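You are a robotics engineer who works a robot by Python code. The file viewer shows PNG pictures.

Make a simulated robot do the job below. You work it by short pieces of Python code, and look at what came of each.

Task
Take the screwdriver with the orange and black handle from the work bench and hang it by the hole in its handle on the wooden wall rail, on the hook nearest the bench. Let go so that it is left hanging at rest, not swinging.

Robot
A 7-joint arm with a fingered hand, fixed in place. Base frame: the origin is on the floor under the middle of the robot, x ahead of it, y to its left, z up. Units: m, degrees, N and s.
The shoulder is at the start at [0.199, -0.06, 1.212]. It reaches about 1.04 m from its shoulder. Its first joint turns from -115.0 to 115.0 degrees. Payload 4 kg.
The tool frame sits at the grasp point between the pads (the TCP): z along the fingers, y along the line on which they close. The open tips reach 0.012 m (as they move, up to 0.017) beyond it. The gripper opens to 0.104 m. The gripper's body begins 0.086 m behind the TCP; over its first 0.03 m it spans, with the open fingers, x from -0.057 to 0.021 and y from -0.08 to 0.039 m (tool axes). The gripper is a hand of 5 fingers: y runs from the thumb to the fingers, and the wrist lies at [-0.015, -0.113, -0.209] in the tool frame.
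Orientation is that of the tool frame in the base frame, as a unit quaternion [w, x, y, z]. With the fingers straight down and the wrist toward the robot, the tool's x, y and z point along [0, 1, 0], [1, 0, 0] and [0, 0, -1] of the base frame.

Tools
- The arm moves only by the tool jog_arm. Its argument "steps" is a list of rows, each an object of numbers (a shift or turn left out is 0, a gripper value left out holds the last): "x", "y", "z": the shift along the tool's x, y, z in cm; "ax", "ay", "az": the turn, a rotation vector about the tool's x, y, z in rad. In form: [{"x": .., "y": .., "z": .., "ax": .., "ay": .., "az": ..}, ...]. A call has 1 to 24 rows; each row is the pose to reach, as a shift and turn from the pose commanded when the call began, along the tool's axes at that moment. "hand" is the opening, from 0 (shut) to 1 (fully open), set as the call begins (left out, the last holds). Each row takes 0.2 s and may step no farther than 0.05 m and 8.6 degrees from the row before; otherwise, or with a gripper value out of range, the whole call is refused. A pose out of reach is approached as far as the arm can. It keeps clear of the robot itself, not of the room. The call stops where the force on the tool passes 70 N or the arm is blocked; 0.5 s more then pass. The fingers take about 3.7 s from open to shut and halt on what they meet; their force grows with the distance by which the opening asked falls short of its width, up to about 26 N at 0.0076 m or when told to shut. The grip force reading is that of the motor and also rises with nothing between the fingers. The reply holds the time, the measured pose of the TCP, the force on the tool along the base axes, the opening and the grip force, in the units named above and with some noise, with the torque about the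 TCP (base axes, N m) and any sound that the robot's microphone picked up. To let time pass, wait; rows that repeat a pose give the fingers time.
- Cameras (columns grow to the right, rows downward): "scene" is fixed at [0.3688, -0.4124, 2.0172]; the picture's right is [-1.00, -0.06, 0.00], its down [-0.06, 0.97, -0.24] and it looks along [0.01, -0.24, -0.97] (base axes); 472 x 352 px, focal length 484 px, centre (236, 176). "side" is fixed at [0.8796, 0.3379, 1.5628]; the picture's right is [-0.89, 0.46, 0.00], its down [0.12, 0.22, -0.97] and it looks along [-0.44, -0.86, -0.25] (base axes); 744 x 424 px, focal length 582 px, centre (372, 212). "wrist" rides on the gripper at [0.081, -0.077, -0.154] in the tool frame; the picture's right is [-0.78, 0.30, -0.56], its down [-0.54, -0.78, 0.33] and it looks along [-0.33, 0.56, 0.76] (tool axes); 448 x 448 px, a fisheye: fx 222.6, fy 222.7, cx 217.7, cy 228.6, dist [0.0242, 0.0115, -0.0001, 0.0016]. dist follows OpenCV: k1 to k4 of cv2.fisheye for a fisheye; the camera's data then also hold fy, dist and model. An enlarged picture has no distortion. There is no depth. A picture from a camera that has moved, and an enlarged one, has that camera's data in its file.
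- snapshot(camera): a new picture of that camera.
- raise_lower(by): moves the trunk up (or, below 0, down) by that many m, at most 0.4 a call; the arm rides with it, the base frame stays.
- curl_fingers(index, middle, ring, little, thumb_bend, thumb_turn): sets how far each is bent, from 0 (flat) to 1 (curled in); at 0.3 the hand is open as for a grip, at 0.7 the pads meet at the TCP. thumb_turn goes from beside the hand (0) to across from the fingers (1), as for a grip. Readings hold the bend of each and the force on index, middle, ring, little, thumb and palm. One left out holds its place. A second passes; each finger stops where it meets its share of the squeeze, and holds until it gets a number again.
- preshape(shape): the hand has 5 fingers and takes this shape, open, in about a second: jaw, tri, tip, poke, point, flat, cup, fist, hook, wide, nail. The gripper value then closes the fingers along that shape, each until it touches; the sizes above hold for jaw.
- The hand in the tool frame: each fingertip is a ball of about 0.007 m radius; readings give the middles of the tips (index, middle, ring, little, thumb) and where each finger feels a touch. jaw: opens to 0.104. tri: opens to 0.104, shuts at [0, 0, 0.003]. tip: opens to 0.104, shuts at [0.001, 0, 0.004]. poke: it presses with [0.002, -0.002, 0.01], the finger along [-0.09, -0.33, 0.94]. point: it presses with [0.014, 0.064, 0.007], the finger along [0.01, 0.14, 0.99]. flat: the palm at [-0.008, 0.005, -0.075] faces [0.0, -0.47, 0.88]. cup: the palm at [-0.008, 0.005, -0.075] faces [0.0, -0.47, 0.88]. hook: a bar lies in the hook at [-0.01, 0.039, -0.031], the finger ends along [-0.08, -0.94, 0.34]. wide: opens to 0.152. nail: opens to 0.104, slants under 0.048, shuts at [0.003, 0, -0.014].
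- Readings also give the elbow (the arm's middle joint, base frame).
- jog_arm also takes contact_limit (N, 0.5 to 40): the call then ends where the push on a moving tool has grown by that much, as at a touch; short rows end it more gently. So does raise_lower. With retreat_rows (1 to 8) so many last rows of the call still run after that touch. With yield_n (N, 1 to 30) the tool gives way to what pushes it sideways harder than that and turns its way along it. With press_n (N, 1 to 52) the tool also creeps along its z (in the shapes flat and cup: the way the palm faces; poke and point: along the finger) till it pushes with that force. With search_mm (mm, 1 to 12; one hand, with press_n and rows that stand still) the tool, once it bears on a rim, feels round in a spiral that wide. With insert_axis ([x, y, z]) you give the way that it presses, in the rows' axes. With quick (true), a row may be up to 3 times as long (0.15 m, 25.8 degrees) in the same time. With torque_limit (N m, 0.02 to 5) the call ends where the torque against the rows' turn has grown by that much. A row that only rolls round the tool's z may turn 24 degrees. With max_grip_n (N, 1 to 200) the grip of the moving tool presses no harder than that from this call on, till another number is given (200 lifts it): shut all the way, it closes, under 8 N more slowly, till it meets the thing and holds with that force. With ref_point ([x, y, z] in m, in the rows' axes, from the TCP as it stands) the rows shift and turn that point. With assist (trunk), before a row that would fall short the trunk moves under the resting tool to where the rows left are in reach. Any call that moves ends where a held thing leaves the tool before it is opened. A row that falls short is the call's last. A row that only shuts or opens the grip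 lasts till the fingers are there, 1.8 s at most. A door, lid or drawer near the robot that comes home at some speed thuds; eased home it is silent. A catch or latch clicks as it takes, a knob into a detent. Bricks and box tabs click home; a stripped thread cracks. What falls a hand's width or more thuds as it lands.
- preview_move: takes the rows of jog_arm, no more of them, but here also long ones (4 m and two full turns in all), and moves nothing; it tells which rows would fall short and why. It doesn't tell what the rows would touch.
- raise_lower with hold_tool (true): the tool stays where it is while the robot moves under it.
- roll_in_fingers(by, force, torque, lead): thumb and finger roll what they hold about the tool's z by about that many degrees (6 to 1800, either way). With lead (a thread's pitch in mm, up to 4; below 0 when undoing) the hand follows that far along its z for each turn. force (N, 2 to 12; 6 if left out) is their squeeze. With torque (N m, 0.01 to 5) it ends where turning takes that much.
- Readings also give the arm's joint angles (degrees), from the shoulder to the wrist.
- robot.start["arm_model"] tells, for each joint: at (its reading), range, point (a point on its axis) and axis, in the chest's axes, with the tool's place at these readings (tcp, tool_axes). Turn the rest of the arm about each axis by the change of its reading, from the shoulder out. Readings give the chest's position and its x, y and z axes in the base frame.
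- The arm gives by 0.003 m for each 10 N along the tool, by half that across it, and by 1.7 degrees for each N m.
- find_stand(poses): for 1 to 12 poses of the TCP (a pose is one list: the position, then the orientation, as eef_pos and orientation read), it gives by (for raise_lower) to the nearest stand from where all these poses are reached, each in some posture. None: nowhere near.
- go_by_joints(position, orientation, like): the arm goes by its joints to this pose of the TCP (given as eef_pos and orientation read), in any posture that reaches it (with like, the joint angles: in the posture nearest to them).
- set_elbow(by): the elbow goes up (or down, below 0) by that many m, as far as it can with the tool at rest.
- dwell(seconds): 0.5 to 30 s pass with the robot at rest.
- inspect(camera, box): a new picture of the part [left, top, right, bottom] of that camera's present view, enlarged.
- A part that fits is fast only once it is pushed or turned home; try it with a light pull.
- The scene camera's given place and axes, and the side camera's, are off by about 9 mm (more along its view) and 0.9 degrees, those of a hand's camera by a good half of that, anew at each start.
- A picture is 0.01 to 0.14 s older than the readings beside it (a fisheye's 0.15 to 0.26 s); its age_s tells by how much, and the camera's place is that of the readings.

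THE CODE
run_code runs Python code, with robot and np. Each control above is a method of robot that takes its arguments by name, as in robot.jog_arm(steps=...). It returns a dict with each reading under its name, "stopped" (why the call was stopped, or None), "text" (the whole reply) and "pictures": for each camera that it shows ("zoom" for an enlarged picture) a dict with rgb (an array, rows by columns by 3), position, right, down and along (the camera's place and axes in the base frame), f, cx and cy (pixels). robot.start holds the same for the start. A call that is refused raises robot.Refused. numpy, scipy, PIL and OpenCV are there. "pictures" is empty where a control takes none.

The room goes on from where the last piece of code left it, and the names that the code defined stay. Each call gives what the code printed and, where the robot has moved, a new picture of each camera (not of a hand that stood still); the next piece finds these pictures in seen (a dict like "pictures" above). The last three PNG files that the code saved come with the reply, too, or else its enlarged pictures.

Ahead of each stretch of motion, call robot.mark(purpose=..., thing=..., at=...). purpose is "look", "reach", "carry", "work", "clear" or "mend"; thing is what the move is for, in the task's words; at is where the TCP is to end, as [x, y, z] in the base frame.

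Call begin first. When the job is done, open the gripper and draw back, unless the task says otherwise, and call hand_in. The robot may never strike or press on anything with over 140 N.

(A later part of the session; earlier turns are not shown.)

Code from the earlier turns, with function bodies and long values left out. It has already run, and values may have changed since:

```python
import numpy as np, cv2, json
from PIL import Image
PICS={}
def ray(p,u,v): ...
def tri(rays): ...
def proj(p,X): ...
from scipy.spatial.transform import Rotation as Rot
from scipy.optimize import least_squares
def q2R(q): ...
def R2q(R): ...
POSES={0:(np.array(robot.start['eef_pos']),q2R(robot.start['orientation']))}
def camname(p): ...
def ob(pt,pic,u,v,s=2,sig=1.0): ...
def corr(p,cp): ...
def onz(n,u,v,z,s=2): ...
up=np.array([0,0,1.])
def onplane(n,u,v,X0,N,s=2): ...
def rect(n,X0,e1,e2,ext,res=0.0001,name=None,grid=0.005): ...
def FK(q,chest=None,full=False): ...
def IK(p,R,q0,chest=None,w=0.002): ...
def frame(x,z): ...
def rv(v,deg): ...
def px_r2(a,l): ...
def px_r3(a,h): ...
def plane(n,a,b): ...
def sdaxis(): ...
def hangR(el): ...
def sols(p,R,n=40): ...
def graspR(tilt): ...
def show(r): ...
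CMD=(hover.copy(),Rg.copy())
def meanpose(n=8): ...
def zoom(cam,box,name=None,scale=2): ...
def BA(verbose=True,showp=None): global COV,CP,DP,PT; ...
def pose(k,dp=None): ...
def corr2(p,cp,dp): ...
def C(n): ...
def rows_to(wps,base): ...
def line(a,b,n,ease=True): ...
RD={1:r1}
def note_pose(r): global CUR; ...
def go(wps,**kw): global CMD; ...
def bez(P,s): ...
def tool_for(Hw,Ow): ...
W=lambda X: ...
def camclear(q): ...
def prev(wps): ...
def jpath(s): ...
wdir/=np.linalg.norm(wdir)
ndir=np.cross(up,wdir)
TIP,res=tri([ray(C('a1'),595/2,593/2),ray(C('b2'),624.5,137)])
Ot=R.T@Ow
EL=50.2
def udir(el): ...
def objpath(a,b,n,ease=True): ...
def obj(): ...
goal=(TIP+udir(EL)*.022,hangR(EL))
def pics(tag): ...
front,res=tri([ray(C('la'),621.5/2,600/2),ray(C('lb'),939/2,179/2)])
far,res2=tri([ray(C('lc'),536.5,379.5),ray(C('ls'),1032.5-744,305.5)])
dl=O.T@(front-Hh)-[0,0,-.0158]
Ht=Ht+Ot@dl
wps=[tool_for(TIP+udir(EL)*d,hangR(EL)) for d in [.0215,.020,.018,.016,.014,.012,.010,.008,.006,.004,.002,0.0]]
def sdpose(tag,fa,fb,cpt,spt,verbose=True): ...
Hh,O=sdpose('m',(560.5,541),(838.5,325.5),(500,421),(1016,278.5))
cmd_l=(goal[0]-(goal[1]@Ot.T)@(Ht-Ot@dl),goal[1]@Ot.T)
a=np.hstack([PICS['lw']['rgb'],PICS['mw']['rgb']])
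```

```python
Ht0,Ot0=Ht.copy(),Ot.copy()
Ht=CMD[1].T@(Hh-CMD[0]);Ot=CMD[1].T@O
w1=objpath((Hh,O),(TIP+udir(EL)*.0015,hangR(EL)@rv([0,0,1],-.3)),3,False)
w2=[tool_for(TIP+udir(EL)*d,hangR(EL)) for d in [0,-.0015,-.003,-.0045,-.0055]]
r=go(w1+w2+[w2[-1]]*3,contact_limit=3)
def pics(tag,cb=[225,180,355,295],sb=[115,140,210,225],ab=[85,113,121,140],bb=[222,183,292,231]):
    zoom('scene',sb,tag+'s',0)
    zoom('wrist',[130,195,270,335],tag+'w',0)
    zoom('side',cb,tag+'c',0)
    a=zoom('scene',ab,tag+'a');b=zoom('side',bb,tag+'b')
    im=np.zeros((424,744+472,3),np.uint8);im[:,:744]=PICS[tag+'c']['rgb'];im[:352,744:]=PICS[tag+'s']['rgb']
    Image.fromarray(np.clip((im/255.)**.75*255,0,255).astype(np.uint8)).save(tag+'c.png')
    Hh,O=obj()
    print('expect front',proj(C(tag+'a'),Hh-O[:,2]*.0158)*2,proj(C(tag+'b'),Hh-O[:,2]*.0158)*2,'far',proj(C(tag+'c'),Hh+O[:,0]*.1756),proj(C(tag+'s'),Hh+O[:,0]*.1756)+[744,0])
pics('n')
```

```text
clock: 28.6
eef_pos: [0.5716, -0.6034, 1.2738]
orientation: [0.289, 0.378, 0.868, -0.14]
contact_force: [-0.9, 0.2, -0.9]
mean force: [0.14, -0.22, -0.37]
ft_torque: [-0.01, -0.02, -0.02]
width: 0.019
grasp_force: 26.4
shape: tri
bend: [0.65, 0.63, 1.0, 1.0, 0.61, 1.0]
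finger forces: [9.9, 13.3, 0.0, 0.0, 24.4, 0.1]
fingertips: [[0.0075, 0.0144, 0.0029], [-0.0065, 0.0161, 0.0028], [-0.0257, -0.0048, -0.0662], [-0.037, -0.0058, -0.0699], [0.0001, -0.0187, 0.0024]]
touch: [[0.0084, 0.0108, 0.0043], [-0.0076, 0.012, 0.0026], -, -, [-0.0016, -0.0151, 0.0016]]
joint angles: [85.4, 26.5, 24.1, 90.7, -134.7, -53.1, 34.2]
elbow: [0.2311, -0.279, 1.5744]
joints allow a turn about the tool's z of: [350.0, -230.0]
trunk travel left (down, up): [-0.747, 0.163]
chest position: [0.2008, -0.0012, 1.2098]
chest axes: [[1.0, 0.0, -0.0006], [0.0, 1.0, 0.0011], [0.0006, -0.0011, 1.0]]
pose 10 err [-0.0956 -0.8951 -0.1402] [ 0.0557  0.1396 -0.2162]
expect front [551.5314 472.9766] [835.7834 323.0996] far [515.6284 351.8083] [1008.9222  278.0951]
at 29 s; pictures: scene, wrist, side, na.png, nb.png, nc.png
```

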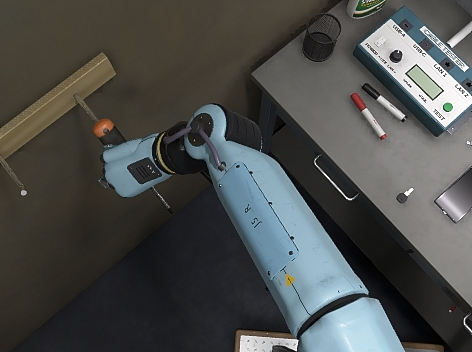

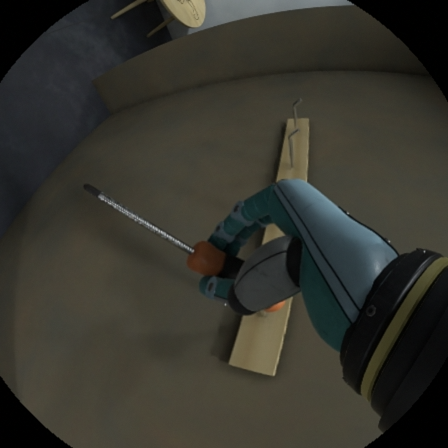

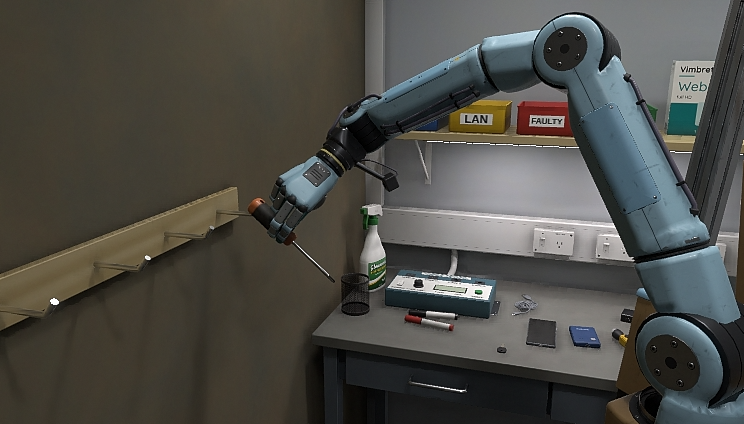

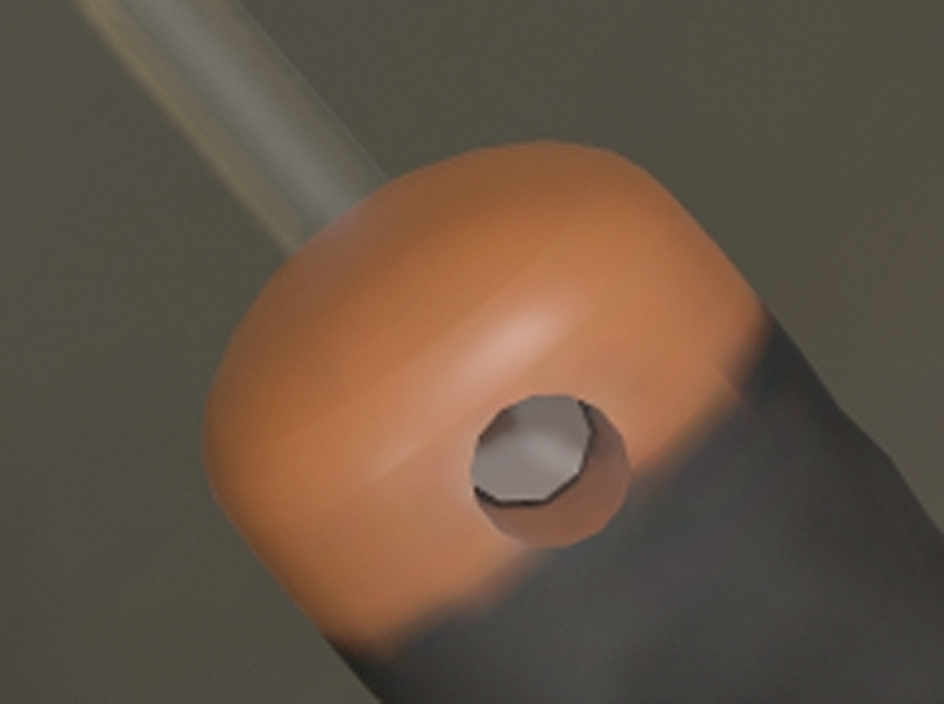

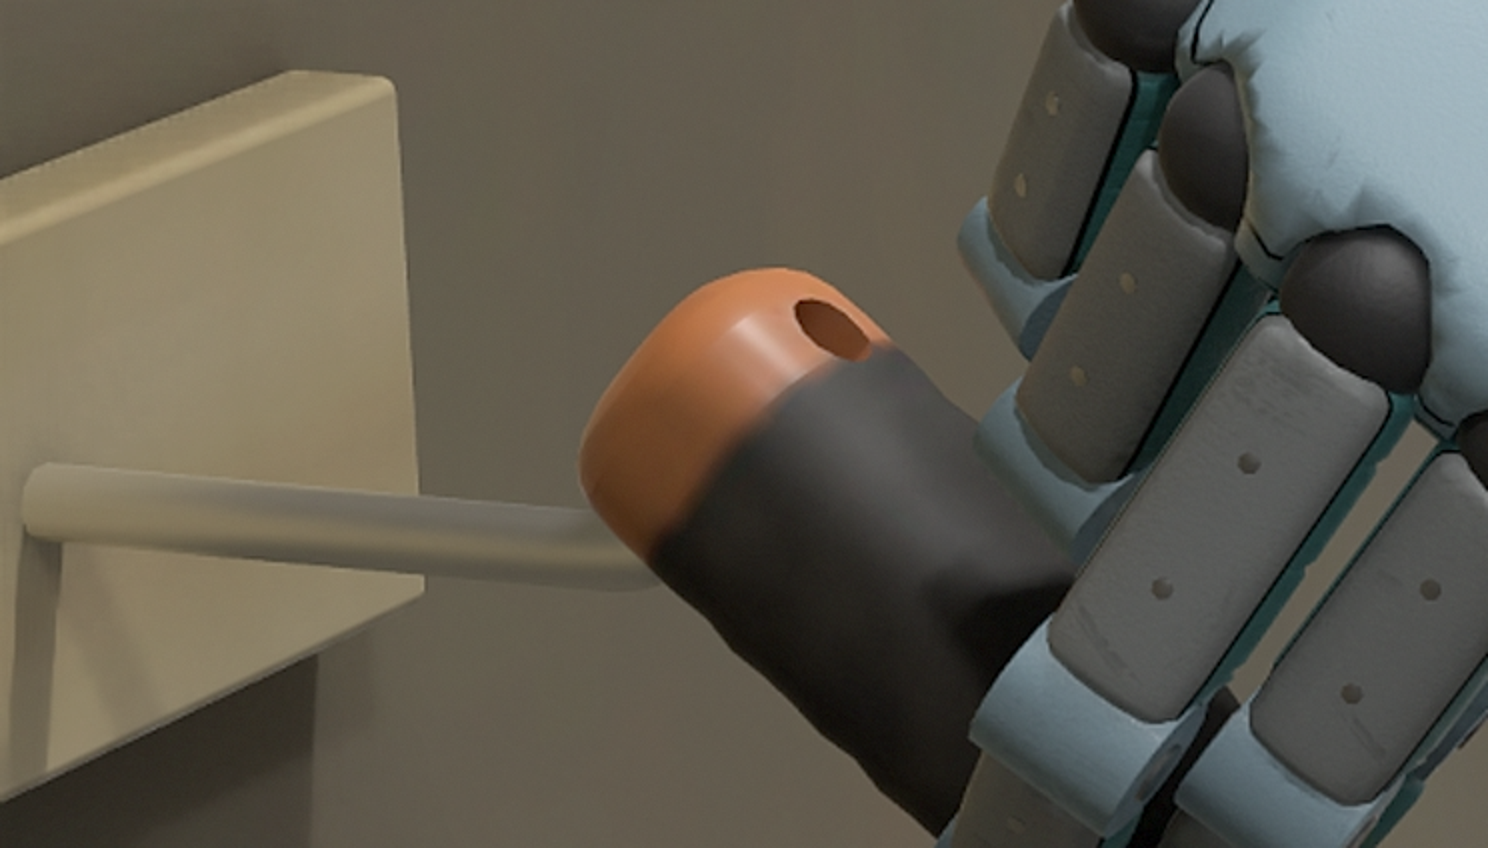

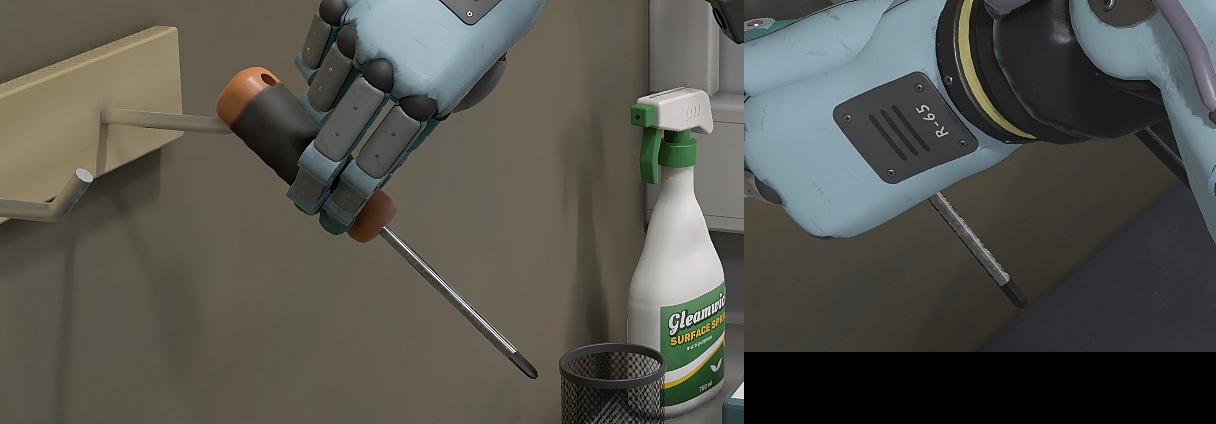

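```python
Hh,O=sdpose('n',(550.5,470.5),(832.5,330),(513.5,355),(1008.5,281.5))
Ht=CMD[1].T@(Hh-CMD[0]);Ot=CMD[1].T@O
w=objpath((Hh,O),(TIP-udir(EL)*.0095,hangR(47)),5,False)
r=go(w+[w[-1]]*3,contact_limit=3)
pics('o')
```

```text
el,yaw [50.0016  0.3485] centre [-4.0264 -0.0599 -4.9402] hook tip in obj [-0.0906  0.0605 -6.3725] bend [-0.0117  0.06   17.0581] [0.0269 0.0269]
clock: 30.9
eef_pos: [0.5746, -0.6061, 1.2687]
orientation: [0.312, 0.374, 0.86, -0.15]
contact_force: [1.0, -0.4, -0.9]
mean force: [0.33, 0.14, -0.9]
ft_torque: [0.0, 0.03, 0.0]
width: 0.0189
grasp_force: 25.8
shape: tri
bend: [0.64, 0.63, 1.0, 1.0, 0.6, 1.0]
finger forces: [10.9, 14.0, 0.1, 0.1, 24.5, 0.0]
fingertips: [[0.0099, 0.0147, 0.0043], [-0.0077, 0.0175, 0.0029], [-0.0257, -0.0048, -0.0662], [-0.037, -0.0058, -0.0699], [0.0001, -0.0187, 0.0024]]
touch: [[0.0098, 0.0112, 0.0039], [-0.0093, 0.0131, 0.0043], -, -, [0.0005, -0.0142, 0.0014]]
joint angles: [86.6, 26.7, 25.3, 92.5, -131.6, -50.4, 29.3]
elbow: [0.2318, -0.2815, 1.5746]
joints allow a turn about the tool's z of: [350.0, -230.0]
trunk travel left (down, up): [-0.747, 0.163]
chest position: [0.2008, -0.0012, 1.2098]
chest axes: [[1.0, 0.0, -0.0006], [0.0, 1.0, 0.0011], [0.0006, -0.0011, 1.0]]
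pose 11 err [ 0.207  -0.4504 -0.3577] [ 0.0932  0.1016 -0.0243]
expect front [548.3451 469.737 ] [820.3932 357.1759] far [498.4001 370.159 ] [998.732  266.1648]
at 31 s; pictures: scene, wrist, side, oa.png, ob.png, oc.png
```

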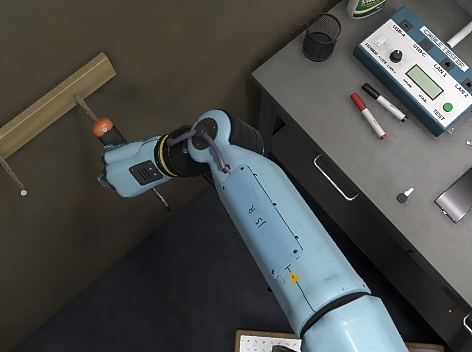

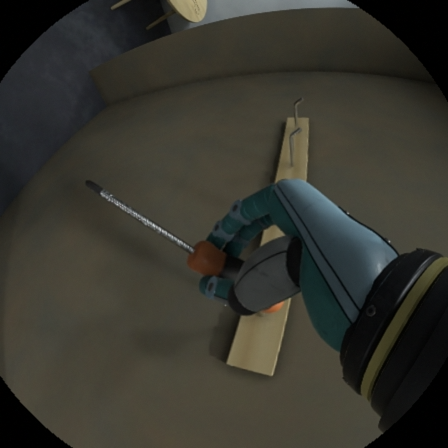

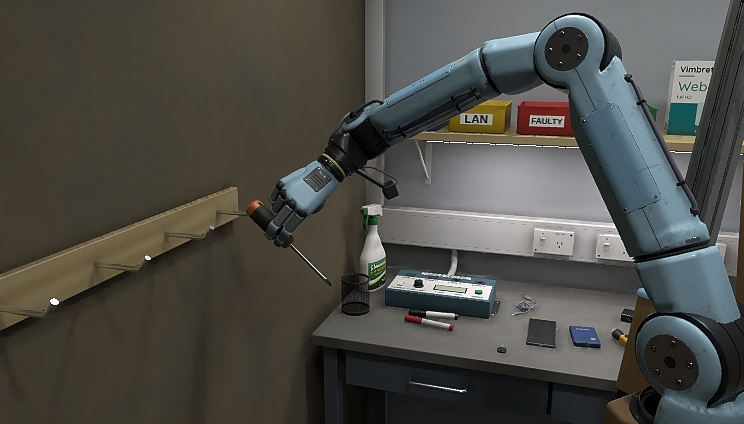

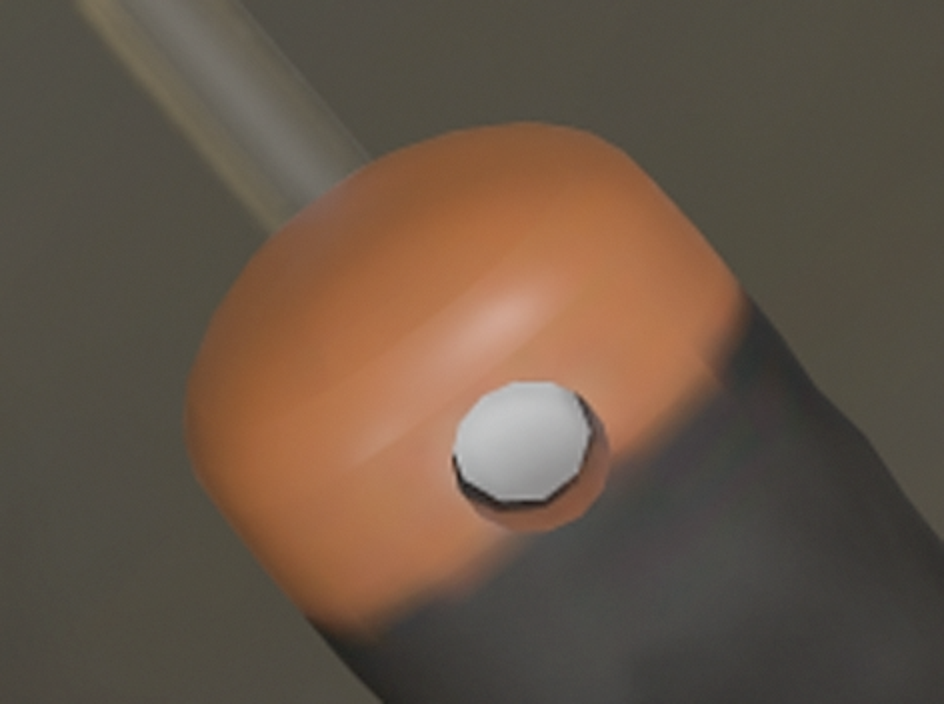

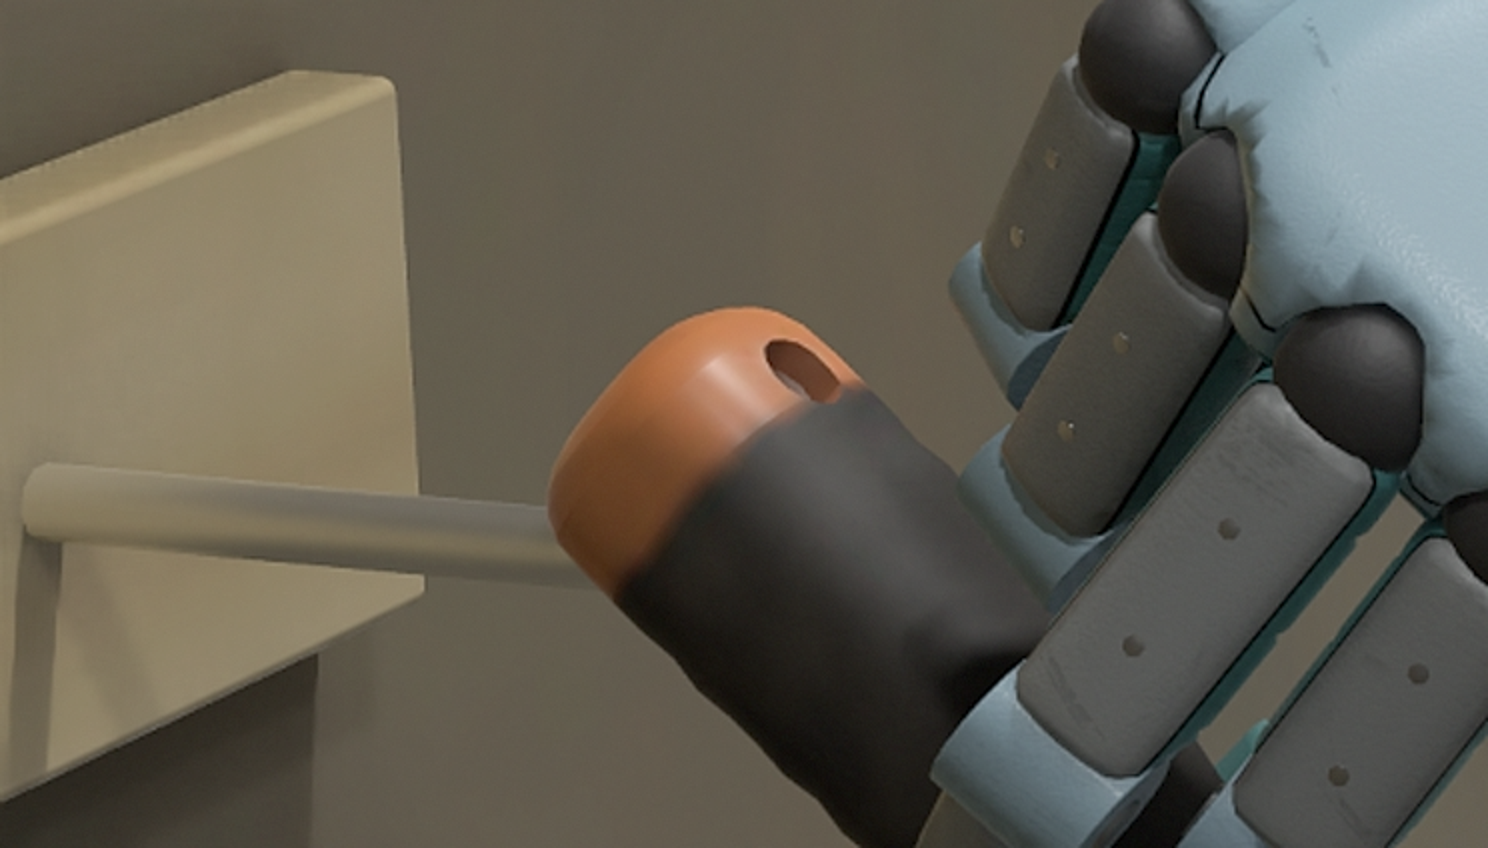

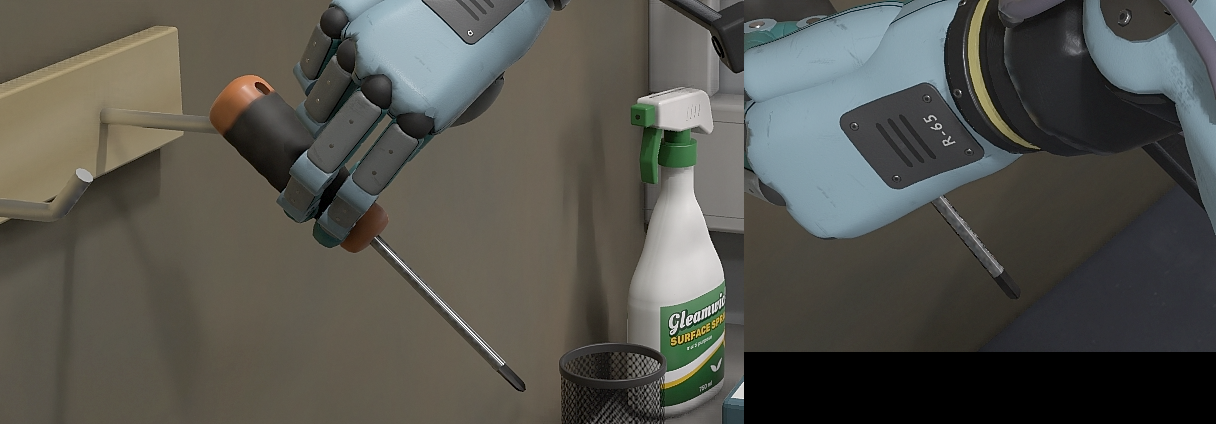

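```python
Hh,O=sdpose('o',(531,456),(802.5,371.5),(502,367),(1001,272.5))
print(CMD[1].T@(Hh-CMD[0]),Ht0,np.degrees(Rot.from_matrix(Ot0.T@CMD[1].T@O).as_rotvec()))
```

```text
el,yaw [48.8602  0.2403] centre [-7.6906  0.2338 -9.2087] hook tip in obj [ -0.2675  -0.2327 -11.9947] bend [ 0.278  -0.235  11.4297] [0.0342 0.0342]
[-0.0624 -0.001   0.0019] [-0.0633 -0.0014  0.0017] [ 0.0112 -0.471  -0.1633]
at 31 s; pictures: none, as the robot has not moved
```

```python
Ht=CMD[1].T@(Hh-CMD[0]);Ot=CMD[1].T@O
BEND=TIP-ndir*.015-up*.018;SB=np.linalg.norm(BEND-TIP)
def hookpt(s): return TIP-udir(EL)*s if s<SB else BEND-ndir*(s-SB)
def onhook(s,L=.011,l=.003):
    d=hookpt(s-L)-hookpt(s+L);el=np.degrees(np.arctan2(d[2],d@ndir))
    c=np.mean([hookpt(s+u) for u in np.linspace(-l,l,11)],0)
    return c,hangR(min(el,48.8))
w=[tool_for(*onhook(s)) for s in np.linspace(.012,SB,10)[1:]]
r=go(w+[w[-1]]*2,contact_limit=2.5)
pics('p',cb=[210,185,350,320],sb=[100,125,195,210],ab=[83,111,119,138],bb=[215,187,285,235])
```

```text
clock: 32.2
eef_pos: [0.576, -0.6086, 1.2666]
orientation: [0.34, 0.368, 0.85, -0.16]
contact_force: [-0.7, 1.7, -1.4]
ft_torque: [-0.05, -0.01, 0.1]
width: 0.0192
grasp_force: 26.0
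shape: tri
bend: [0.64, 0.63, 1.0, 1.0, 0.61, 1.0]
finger forces: [11.9, 15.4, 0.1, 0.0, 24.2, 0.1]
fingertips: [[0.0097, 0.0147, 0.004], [-0.0111, 0.0173, 0.0028], [-0.0257, -0.0048, -0.0662], [-0.037, -0.0058, -0.0699], [-0.0003, -0.0195, 0.002]]
touch: [[0.0099, 0.0113, 0.0033], [-0.0121, 0.0131, 0.0044], -, -, [-0.0015, -0.0136, 0.0016]]
joint angles: [88.3, 26.9, 26.8, 94.7, -127.7, -48.1, 22.8]
elbow: [0.2268, -0.283, 1.5731]
joints allow a turn about the tool's z of: [340.0, -230.0]
trunk travel left (down, up): [-0.746, 0.164]
chest position: [0.1997, -0.0007, 1.2109]
chest axes: [[1.0, 0.0, -0.0006], [0.0, 1.0, 0.001], [0.0006, -0.001, 1.0]]
stopped in row 4: the force on the tool changed by as much as was asked; the commanded pose now lies on the row's line, as far along as the tool got
pose 12 err [-17.5131  16.8424  21.9484] [ 0.1823 20.1997 -0.9033]
expect front [594.6779 501.7915] [929.5967 300.8117] far [501.7972 306.735 ] [1054.5582  319.3182]
at 32 s; pictures: scene, wrist, side, pa.png, pb.png, pc.png
```

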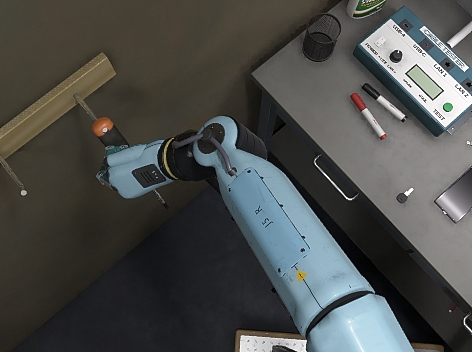

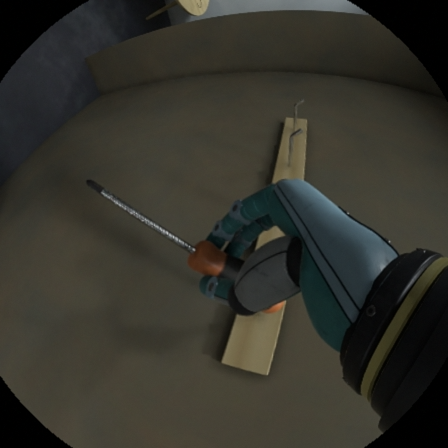

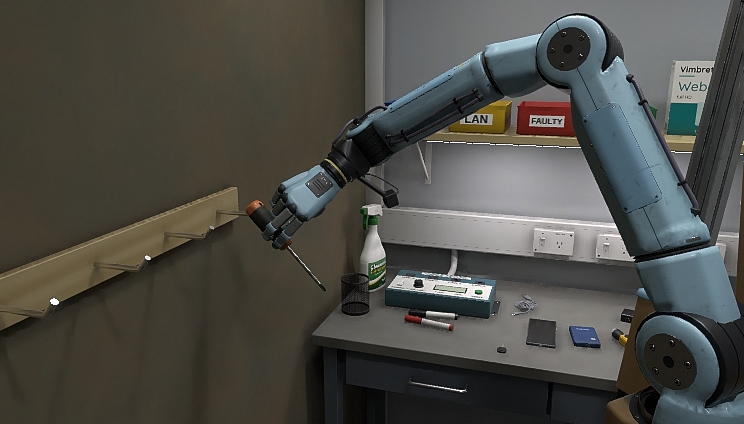

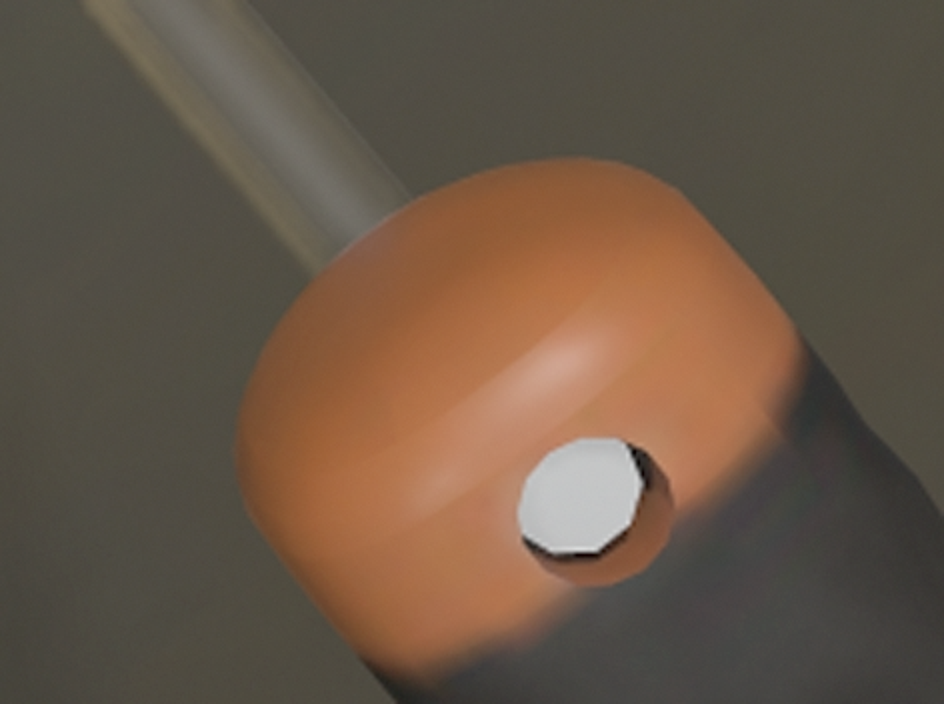

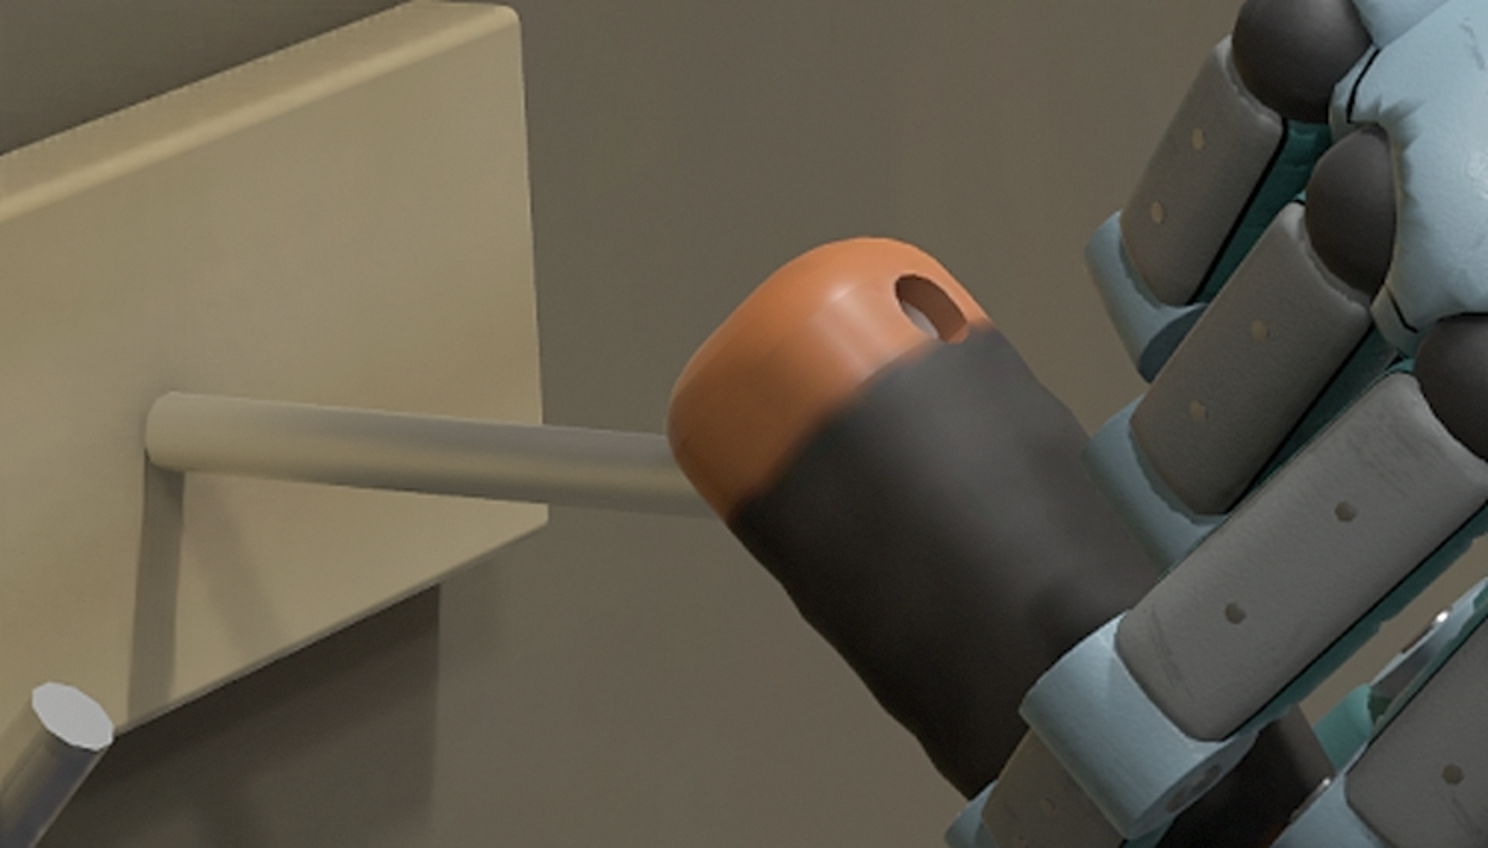

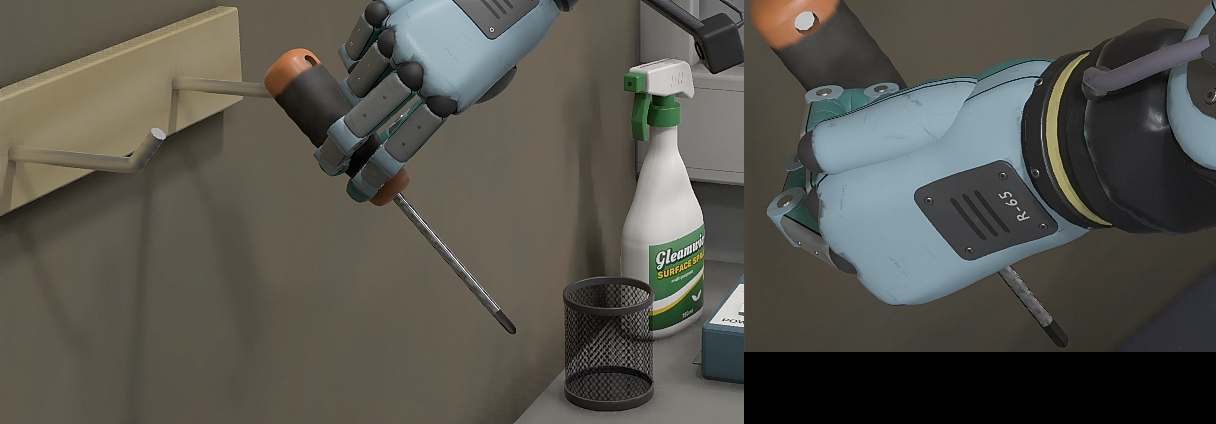

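```python
Hh,O=sdpose('p',(596.5,512),(931.5,308),(498,313),(1047,322))
print(CMD[1].T@(Hh-CMD[0]),Ht,np.degrees(Rot.from_matrix(Ot.T@CMD[1].T@O).as_rotvec()))
B=np.stack([ndir,wdir,up])
for k in range(6,13):
    x=RD[k];print(k,B@x['contact_force'],B@x['mean force'] if 'mean force' in x else '',B@x['ft_torque'],W(POSES[k][0])*1000)
for x in w[:5]:print(W(x[0])*1000,np.degrees(Rot.from_matrix(CMD[1].T@x[1]).as_rotvec()))
a=np.hstack([PICS['ow']['rgb'],PICS['pw']['rgb']]);Image.fromarray(np.clip((a/255.)**.6*255,0,255).astype(np.uint8)).resize((1792,896)).save('cmp.png')
```

```text
el,yaw [44.5216  0.9533] centre [-8.2505 -0.2126 -9.2252] hook tip in obj [ -0.7888   0.2258 -12.351 ] bend [ 1.527   0.1873 10.965 ] [0.025 0.025]
[-0.0619 -0.0008  0.0021] [-0.0624 -0.001   0.0019] [ 0.1022 -0.7938  0.9381]
6 [ 0.5659 -0.2824 -0.8   ]  [-0.0495 -0.0212 -0.02  ] [ 189.3726 -403.7956 -282.7725]
7 [ 0.4249 -0.8482 -0.2   ]  [ 0.0071 -0.0212  0.01  ] [76.3009  0.3768 17.4275]
8 [ 0.7777  0.2127 -0.6   ]  [ 0.0424 -0.0141 -0.02  ] [ 64.8444   2.2071 -21.7725]
9 [-0.2829  0.1412  0.2   ]  [-0.0212 -0.0212 -0.06  ] [ 48.1578   0.6396 -39.1725]
10 [ 0.7782 -0.4944 -0.9   ] [-0.2545 -0.0568 -0.37  ] [-0.0071 -0.0212 -0.02  ] [ 44.4091   2.1218 -43.6725]
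11 [-0.9903  0.4236 -0.9   ] [-0.1346  0.3322 -0.9   ] [0.0212 0.0212 0.    ] [ 40.3784   2.3311 -48.7725]
12 [ 1.6966  0.7083 -1.4   ]  [ 0.0283 -0.0424  0.1   ] [ 37.6213   1.5513 -50.8725]
[ 39.7931   2.0082 -49.7186] [ 0.1546  3.1714 -0.1573]
[ 37.0931   2.0082 -52.8935] [ 0.1164  0.5136 -0.0367]
[ 34.219    2.0082 -56.0535] [ 0.0769 -2.2411  0.0883]
[ 31.1708   2.0082 -59.1771] [ 0.0359 -5.0845  0.2173]
[ 27.9527   2.0082 -62.2414] [-0.0062 -8.0063  0.3499]
at 32 s; pictures: cmp.png
```

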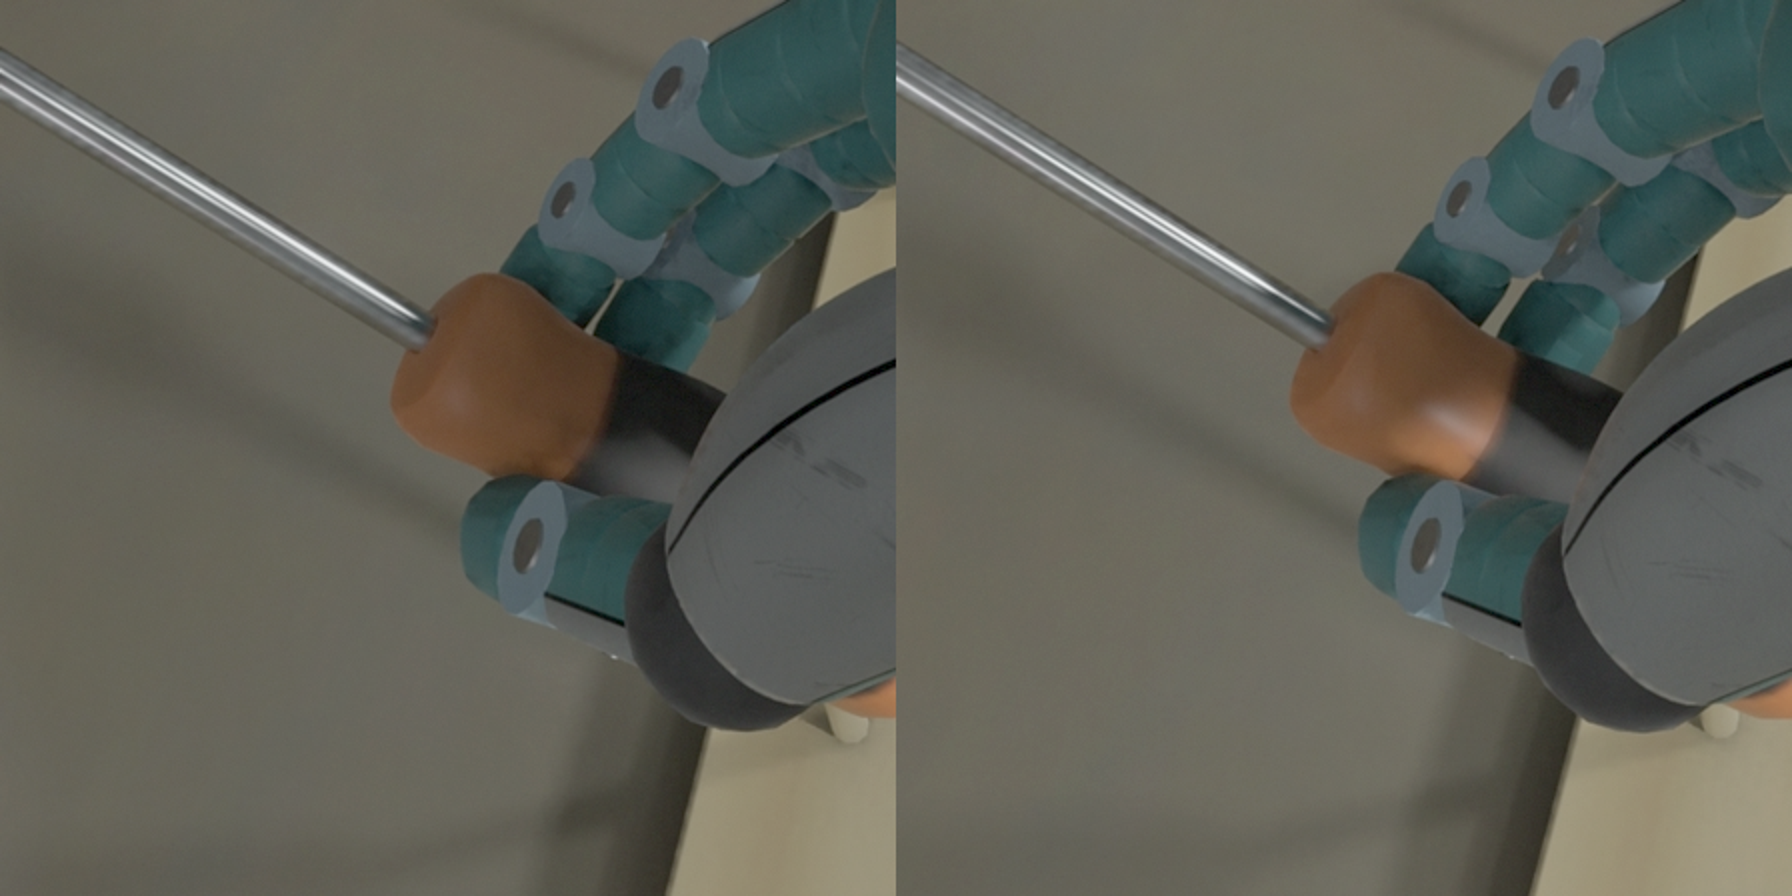

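```python
def regrip(Hh,O):
    global Ht,Ot
    Ht=CMD[1].T@(Hh-CMD[0]);Ot=CMD[1].T@O
def bybend(bx,bz,el,yaw=0,by=0):
    O=hangR(el)@rv([0,0,1],yaw);return BEND-O@np.array([bx,by,bz])/1000,O
regrip(Hh,O)
w=[tool_for(*bybend(*a)) for a in [(.8,10.9,46.8,.8),(.2,10.5,49,.6),(.15,9.5,49,.5),(.15,8.5,49,.5),(.15,7.5,49,.5),(.15,6.5,49,.5),(.15,5.5,48.5,.5)]]
r=go(w+[w[-1]]*3,contact_limit=3.5)
def force(r):
    F=np.array(r.get('mean force',r['contact_force']))+[0,0,.7];print('F obj',obj()[1].T@F,'T',obj()[1].T@r['ft_torque'])
force(r)
BX=dict(cb=[210,185,350,320],sb=[100,125,195,210],ab=[83,111,119,138],bb=[215,187,285,235])
pics('q',**BX)
```

```text
clock: 34.4
eef_pos: [0.5768, -0.609, 1.2646]
orientation: [0.307, 0.372, 0.863, -0.149]
contact_force: [-0.4, 1.2, 0.8]
mean force: [-0.41, 0.35, 1.49]
ft_torque: [-0.12, -0.07, 0.01]
width: 0.0192
grasp_force: 25.3
shape: tri
bend: [0.64, 0.63, 1.0, 1.0, 0.62, 1.0]
finger forces: [10.6, 14.6, 0.0, 0.1, 24.7, 0.0]
fingertips: [[0.0097, 0.0147, 0.004], [-0.0109, 0.0172, 0.0033], [-0.0257, -0.0048, -0.0662], [-0.037, -0.0058, -0.0699], [-0.0014, -0.0188, 0.0023]]
touch: [[0.0096, 0.0106, 0.0036], [-0.011, 0.0131, 0.0031], -, -, [-0.0004, -0.0138, 0.0013]]
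joint angles: [85.4, 27.6, 24.1, 91.5, -132.3, -51.0, 29.7]
elbow: [0.2342, -0.2849, 1.572]
joints allow a turn about the tool's z of: [350.0, -230.0]
trunk travel left (down, up): [-0.746, 0.164]
chest position: [0.1996, -0.0007, 1.211]
chest axes: [[1.0, 0.0, -0.0005], [0.0, 1.0, 0.001], [0.0005, -0.001, 1.0]]
pose 13 err [ 0.6926  0.1003 -0.7189] [0.1735 0.3088 0.3001]
F obj [-1.049  -0.0329 -1.9963] T [ 0.0188 -0.1345 -0.031 ]
expect front [569.6894 486.1482] [896.1617 342.0821] far [506.3203 305.2107] [1055.5915  327.8078]
at 34 s; pictures: scene, wrist, side, qa.png, qb.png, qc.png
```

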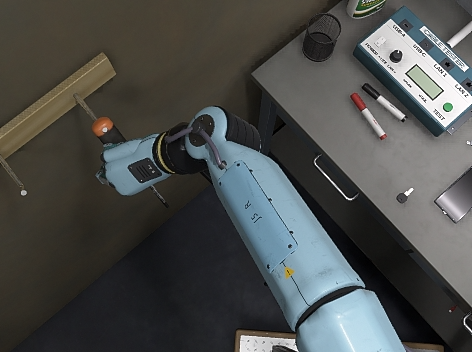

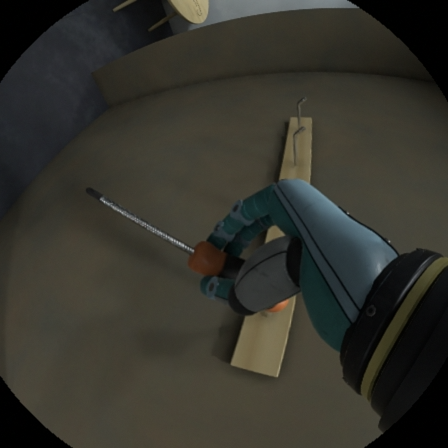

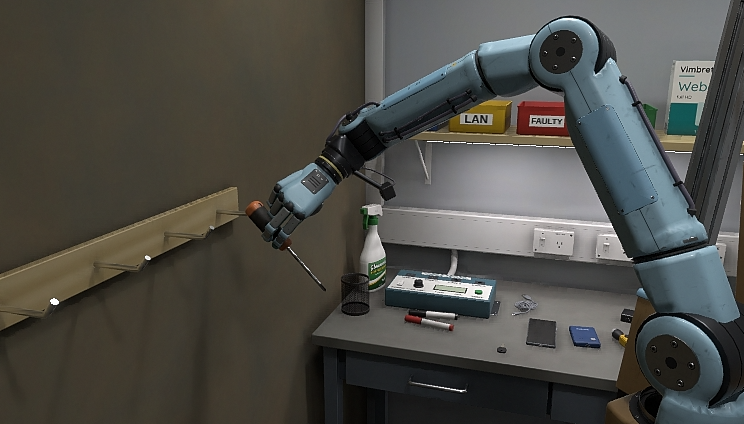

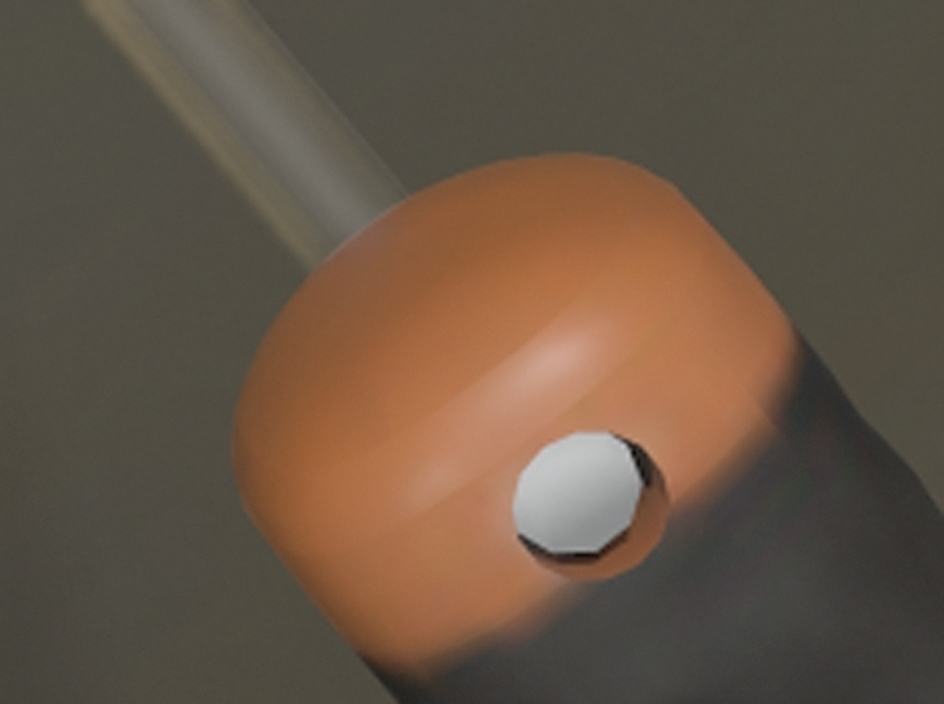

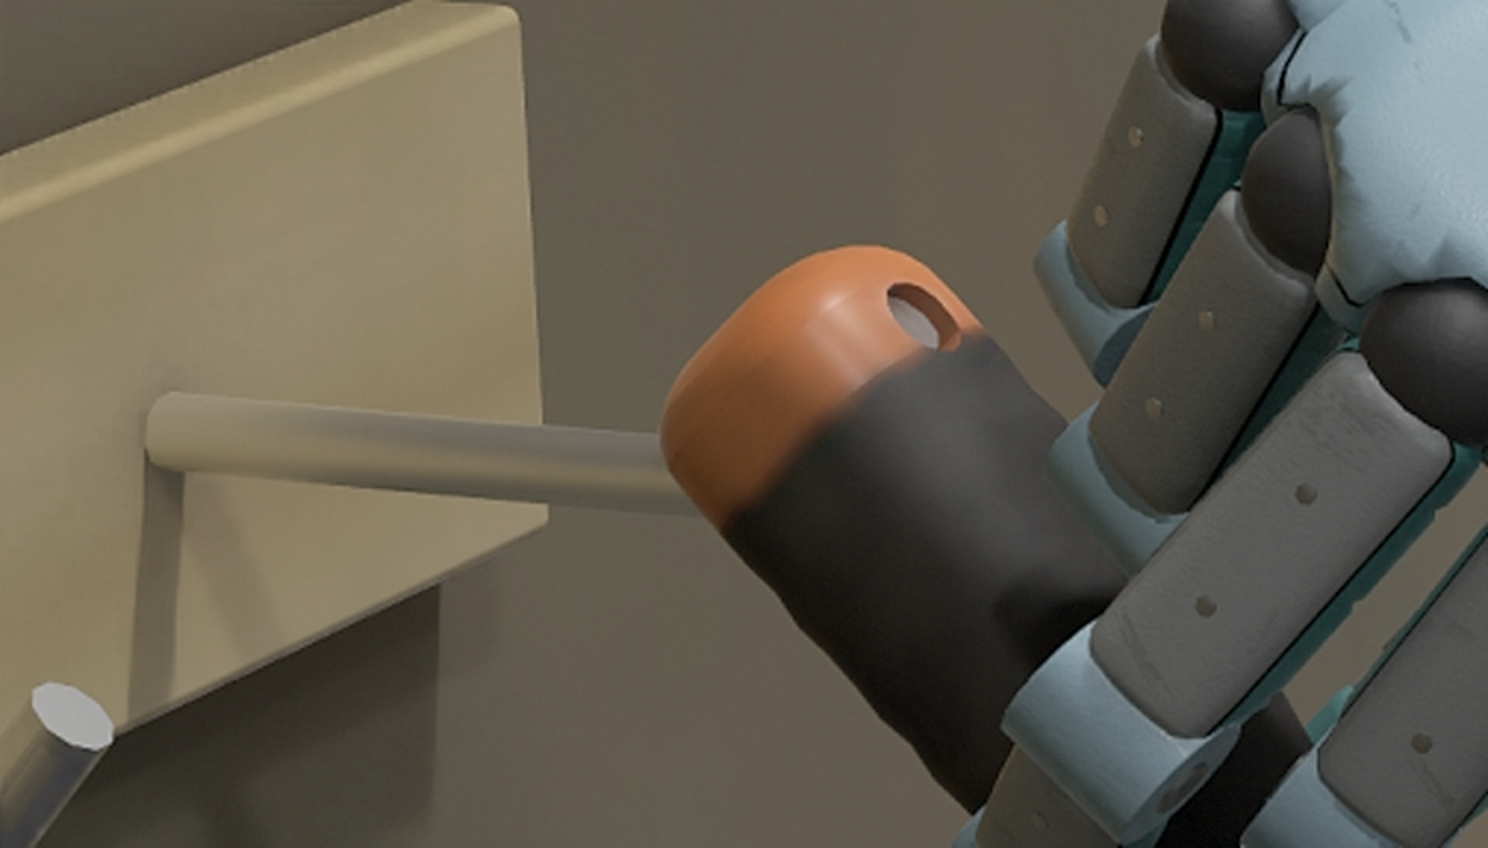

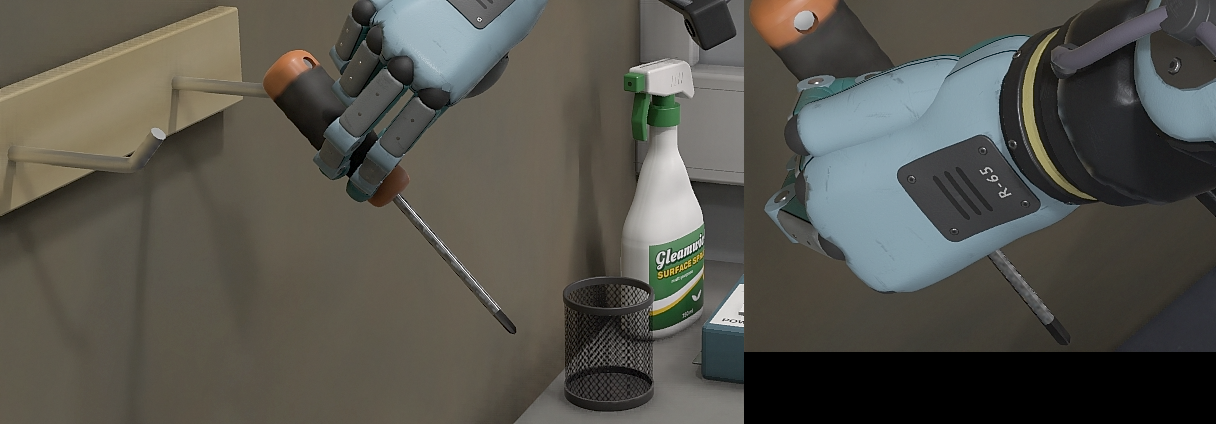

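```python
Hh,O=sdpose('q',(590.5,506.5),(924.5,317),(498,313),(1049,319.5))
print(CMD[1].T@(Hh-CMD[0]),Ht,np.degrees(Rot.from_matrix(Ot.T@CMD[1].T@O).as_rotvec()),np.degrees(Rot.from_matrix(Ot0.T@CMD[1].T@O).as_rotvec()))
```

```text
el,yaw [44.6847  0.5125] centre [ -9.0918  -0.1778 -10.2278] hook tip in obj [ -0.8768   0.1857 -13.6563] bend [1.3728 0.1655 9.6662] [0.0805 0.0805]
[-0.0624 -0.0011 -0.0021] [-0.0619 -0.0008  0.0021] [-0.0337 -3.8151  0.0125] [ 0.1003 -5.0804  0.7835]
at 34 s; pictures: none, as the robot has not moved
```

```python
w=[tool_for(*bybend(*a)) for a in [(.5,7,46.5,.5),(.8,8.3,44.5,.5),(.8,8.8,42.5,.5),(.8,9,40.5,.5),(.8,9,38.5,.5)]]
r=go(w+[w[-1]]*3,contact_limit=5)
force(r)
pics('s',**BX)
```

```text
clock: 36.0
eef_pos: [0.577, -0.6096, 1.2622]
orientation: [0.354, 0.365, 0.845, -0.167]
contact_force: [-1.6, 1.4, 2.1]
ft_torque: [0.02, 0.01, -0.03]
width: 0.0193
grasp_force: 25.9
shape: tri
bend: [0.64, 0.63, 1.0, 1.0, 0.62, 1.0]
finger forces: [11.9, 13.8, 0.0, 0.0, 24.8, 0.1]
fingertips: [[0.0084, 0.0157, 0.0036], [-0.0109, 0.0172, 0.0033], [-0.0257, -0.0048, -0.0662], [-0.037, -0.0058, -0.0699], [-0.0014, -0.0188, 0.0023]]
touch: [[0.0089, 0.011, 0.0045], [-0.0111, 0.0128, 0.0036], -, -, [-0.002, -0.0138, 0.003]]
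joint angles: [88.9, 26.9, 27.2, 95.9, -125.1, -46.9, 19.0]
elbow: [0.2208, -0.2826, 1.5719]
joints allow a turn about the tool's z of: [340.0, -230.0]
trunk travel left (down, up): [-0.746, 0.164]
chest position: [0.1995, -0.0006, 1.211]
chest axes: [[1.0, 0.0, -0.0004], [0.0, 1.0, 0.0009], [0.0004, -0.0009, 1.0]]
stopped in row 5: the force on the tool changed by as much as was asked; the commanded pose now lies on the row's line, as far along as the tool got
pose 14 err [-2.2091  2.6057  2.7378] [0.1169 4.1266 0.0828]
F obj [-0.6258 -0.1368 -3.4568] T [0.0176 0.021  0.0255]
expect front [612.3762 536.9788] [934.8236 340.3497] far [490.6913 322.3544] [1044.0515  317.153 ]
at 36 s; pictures: scene, wrist, side, sa.png, sb.png, sc.png
```

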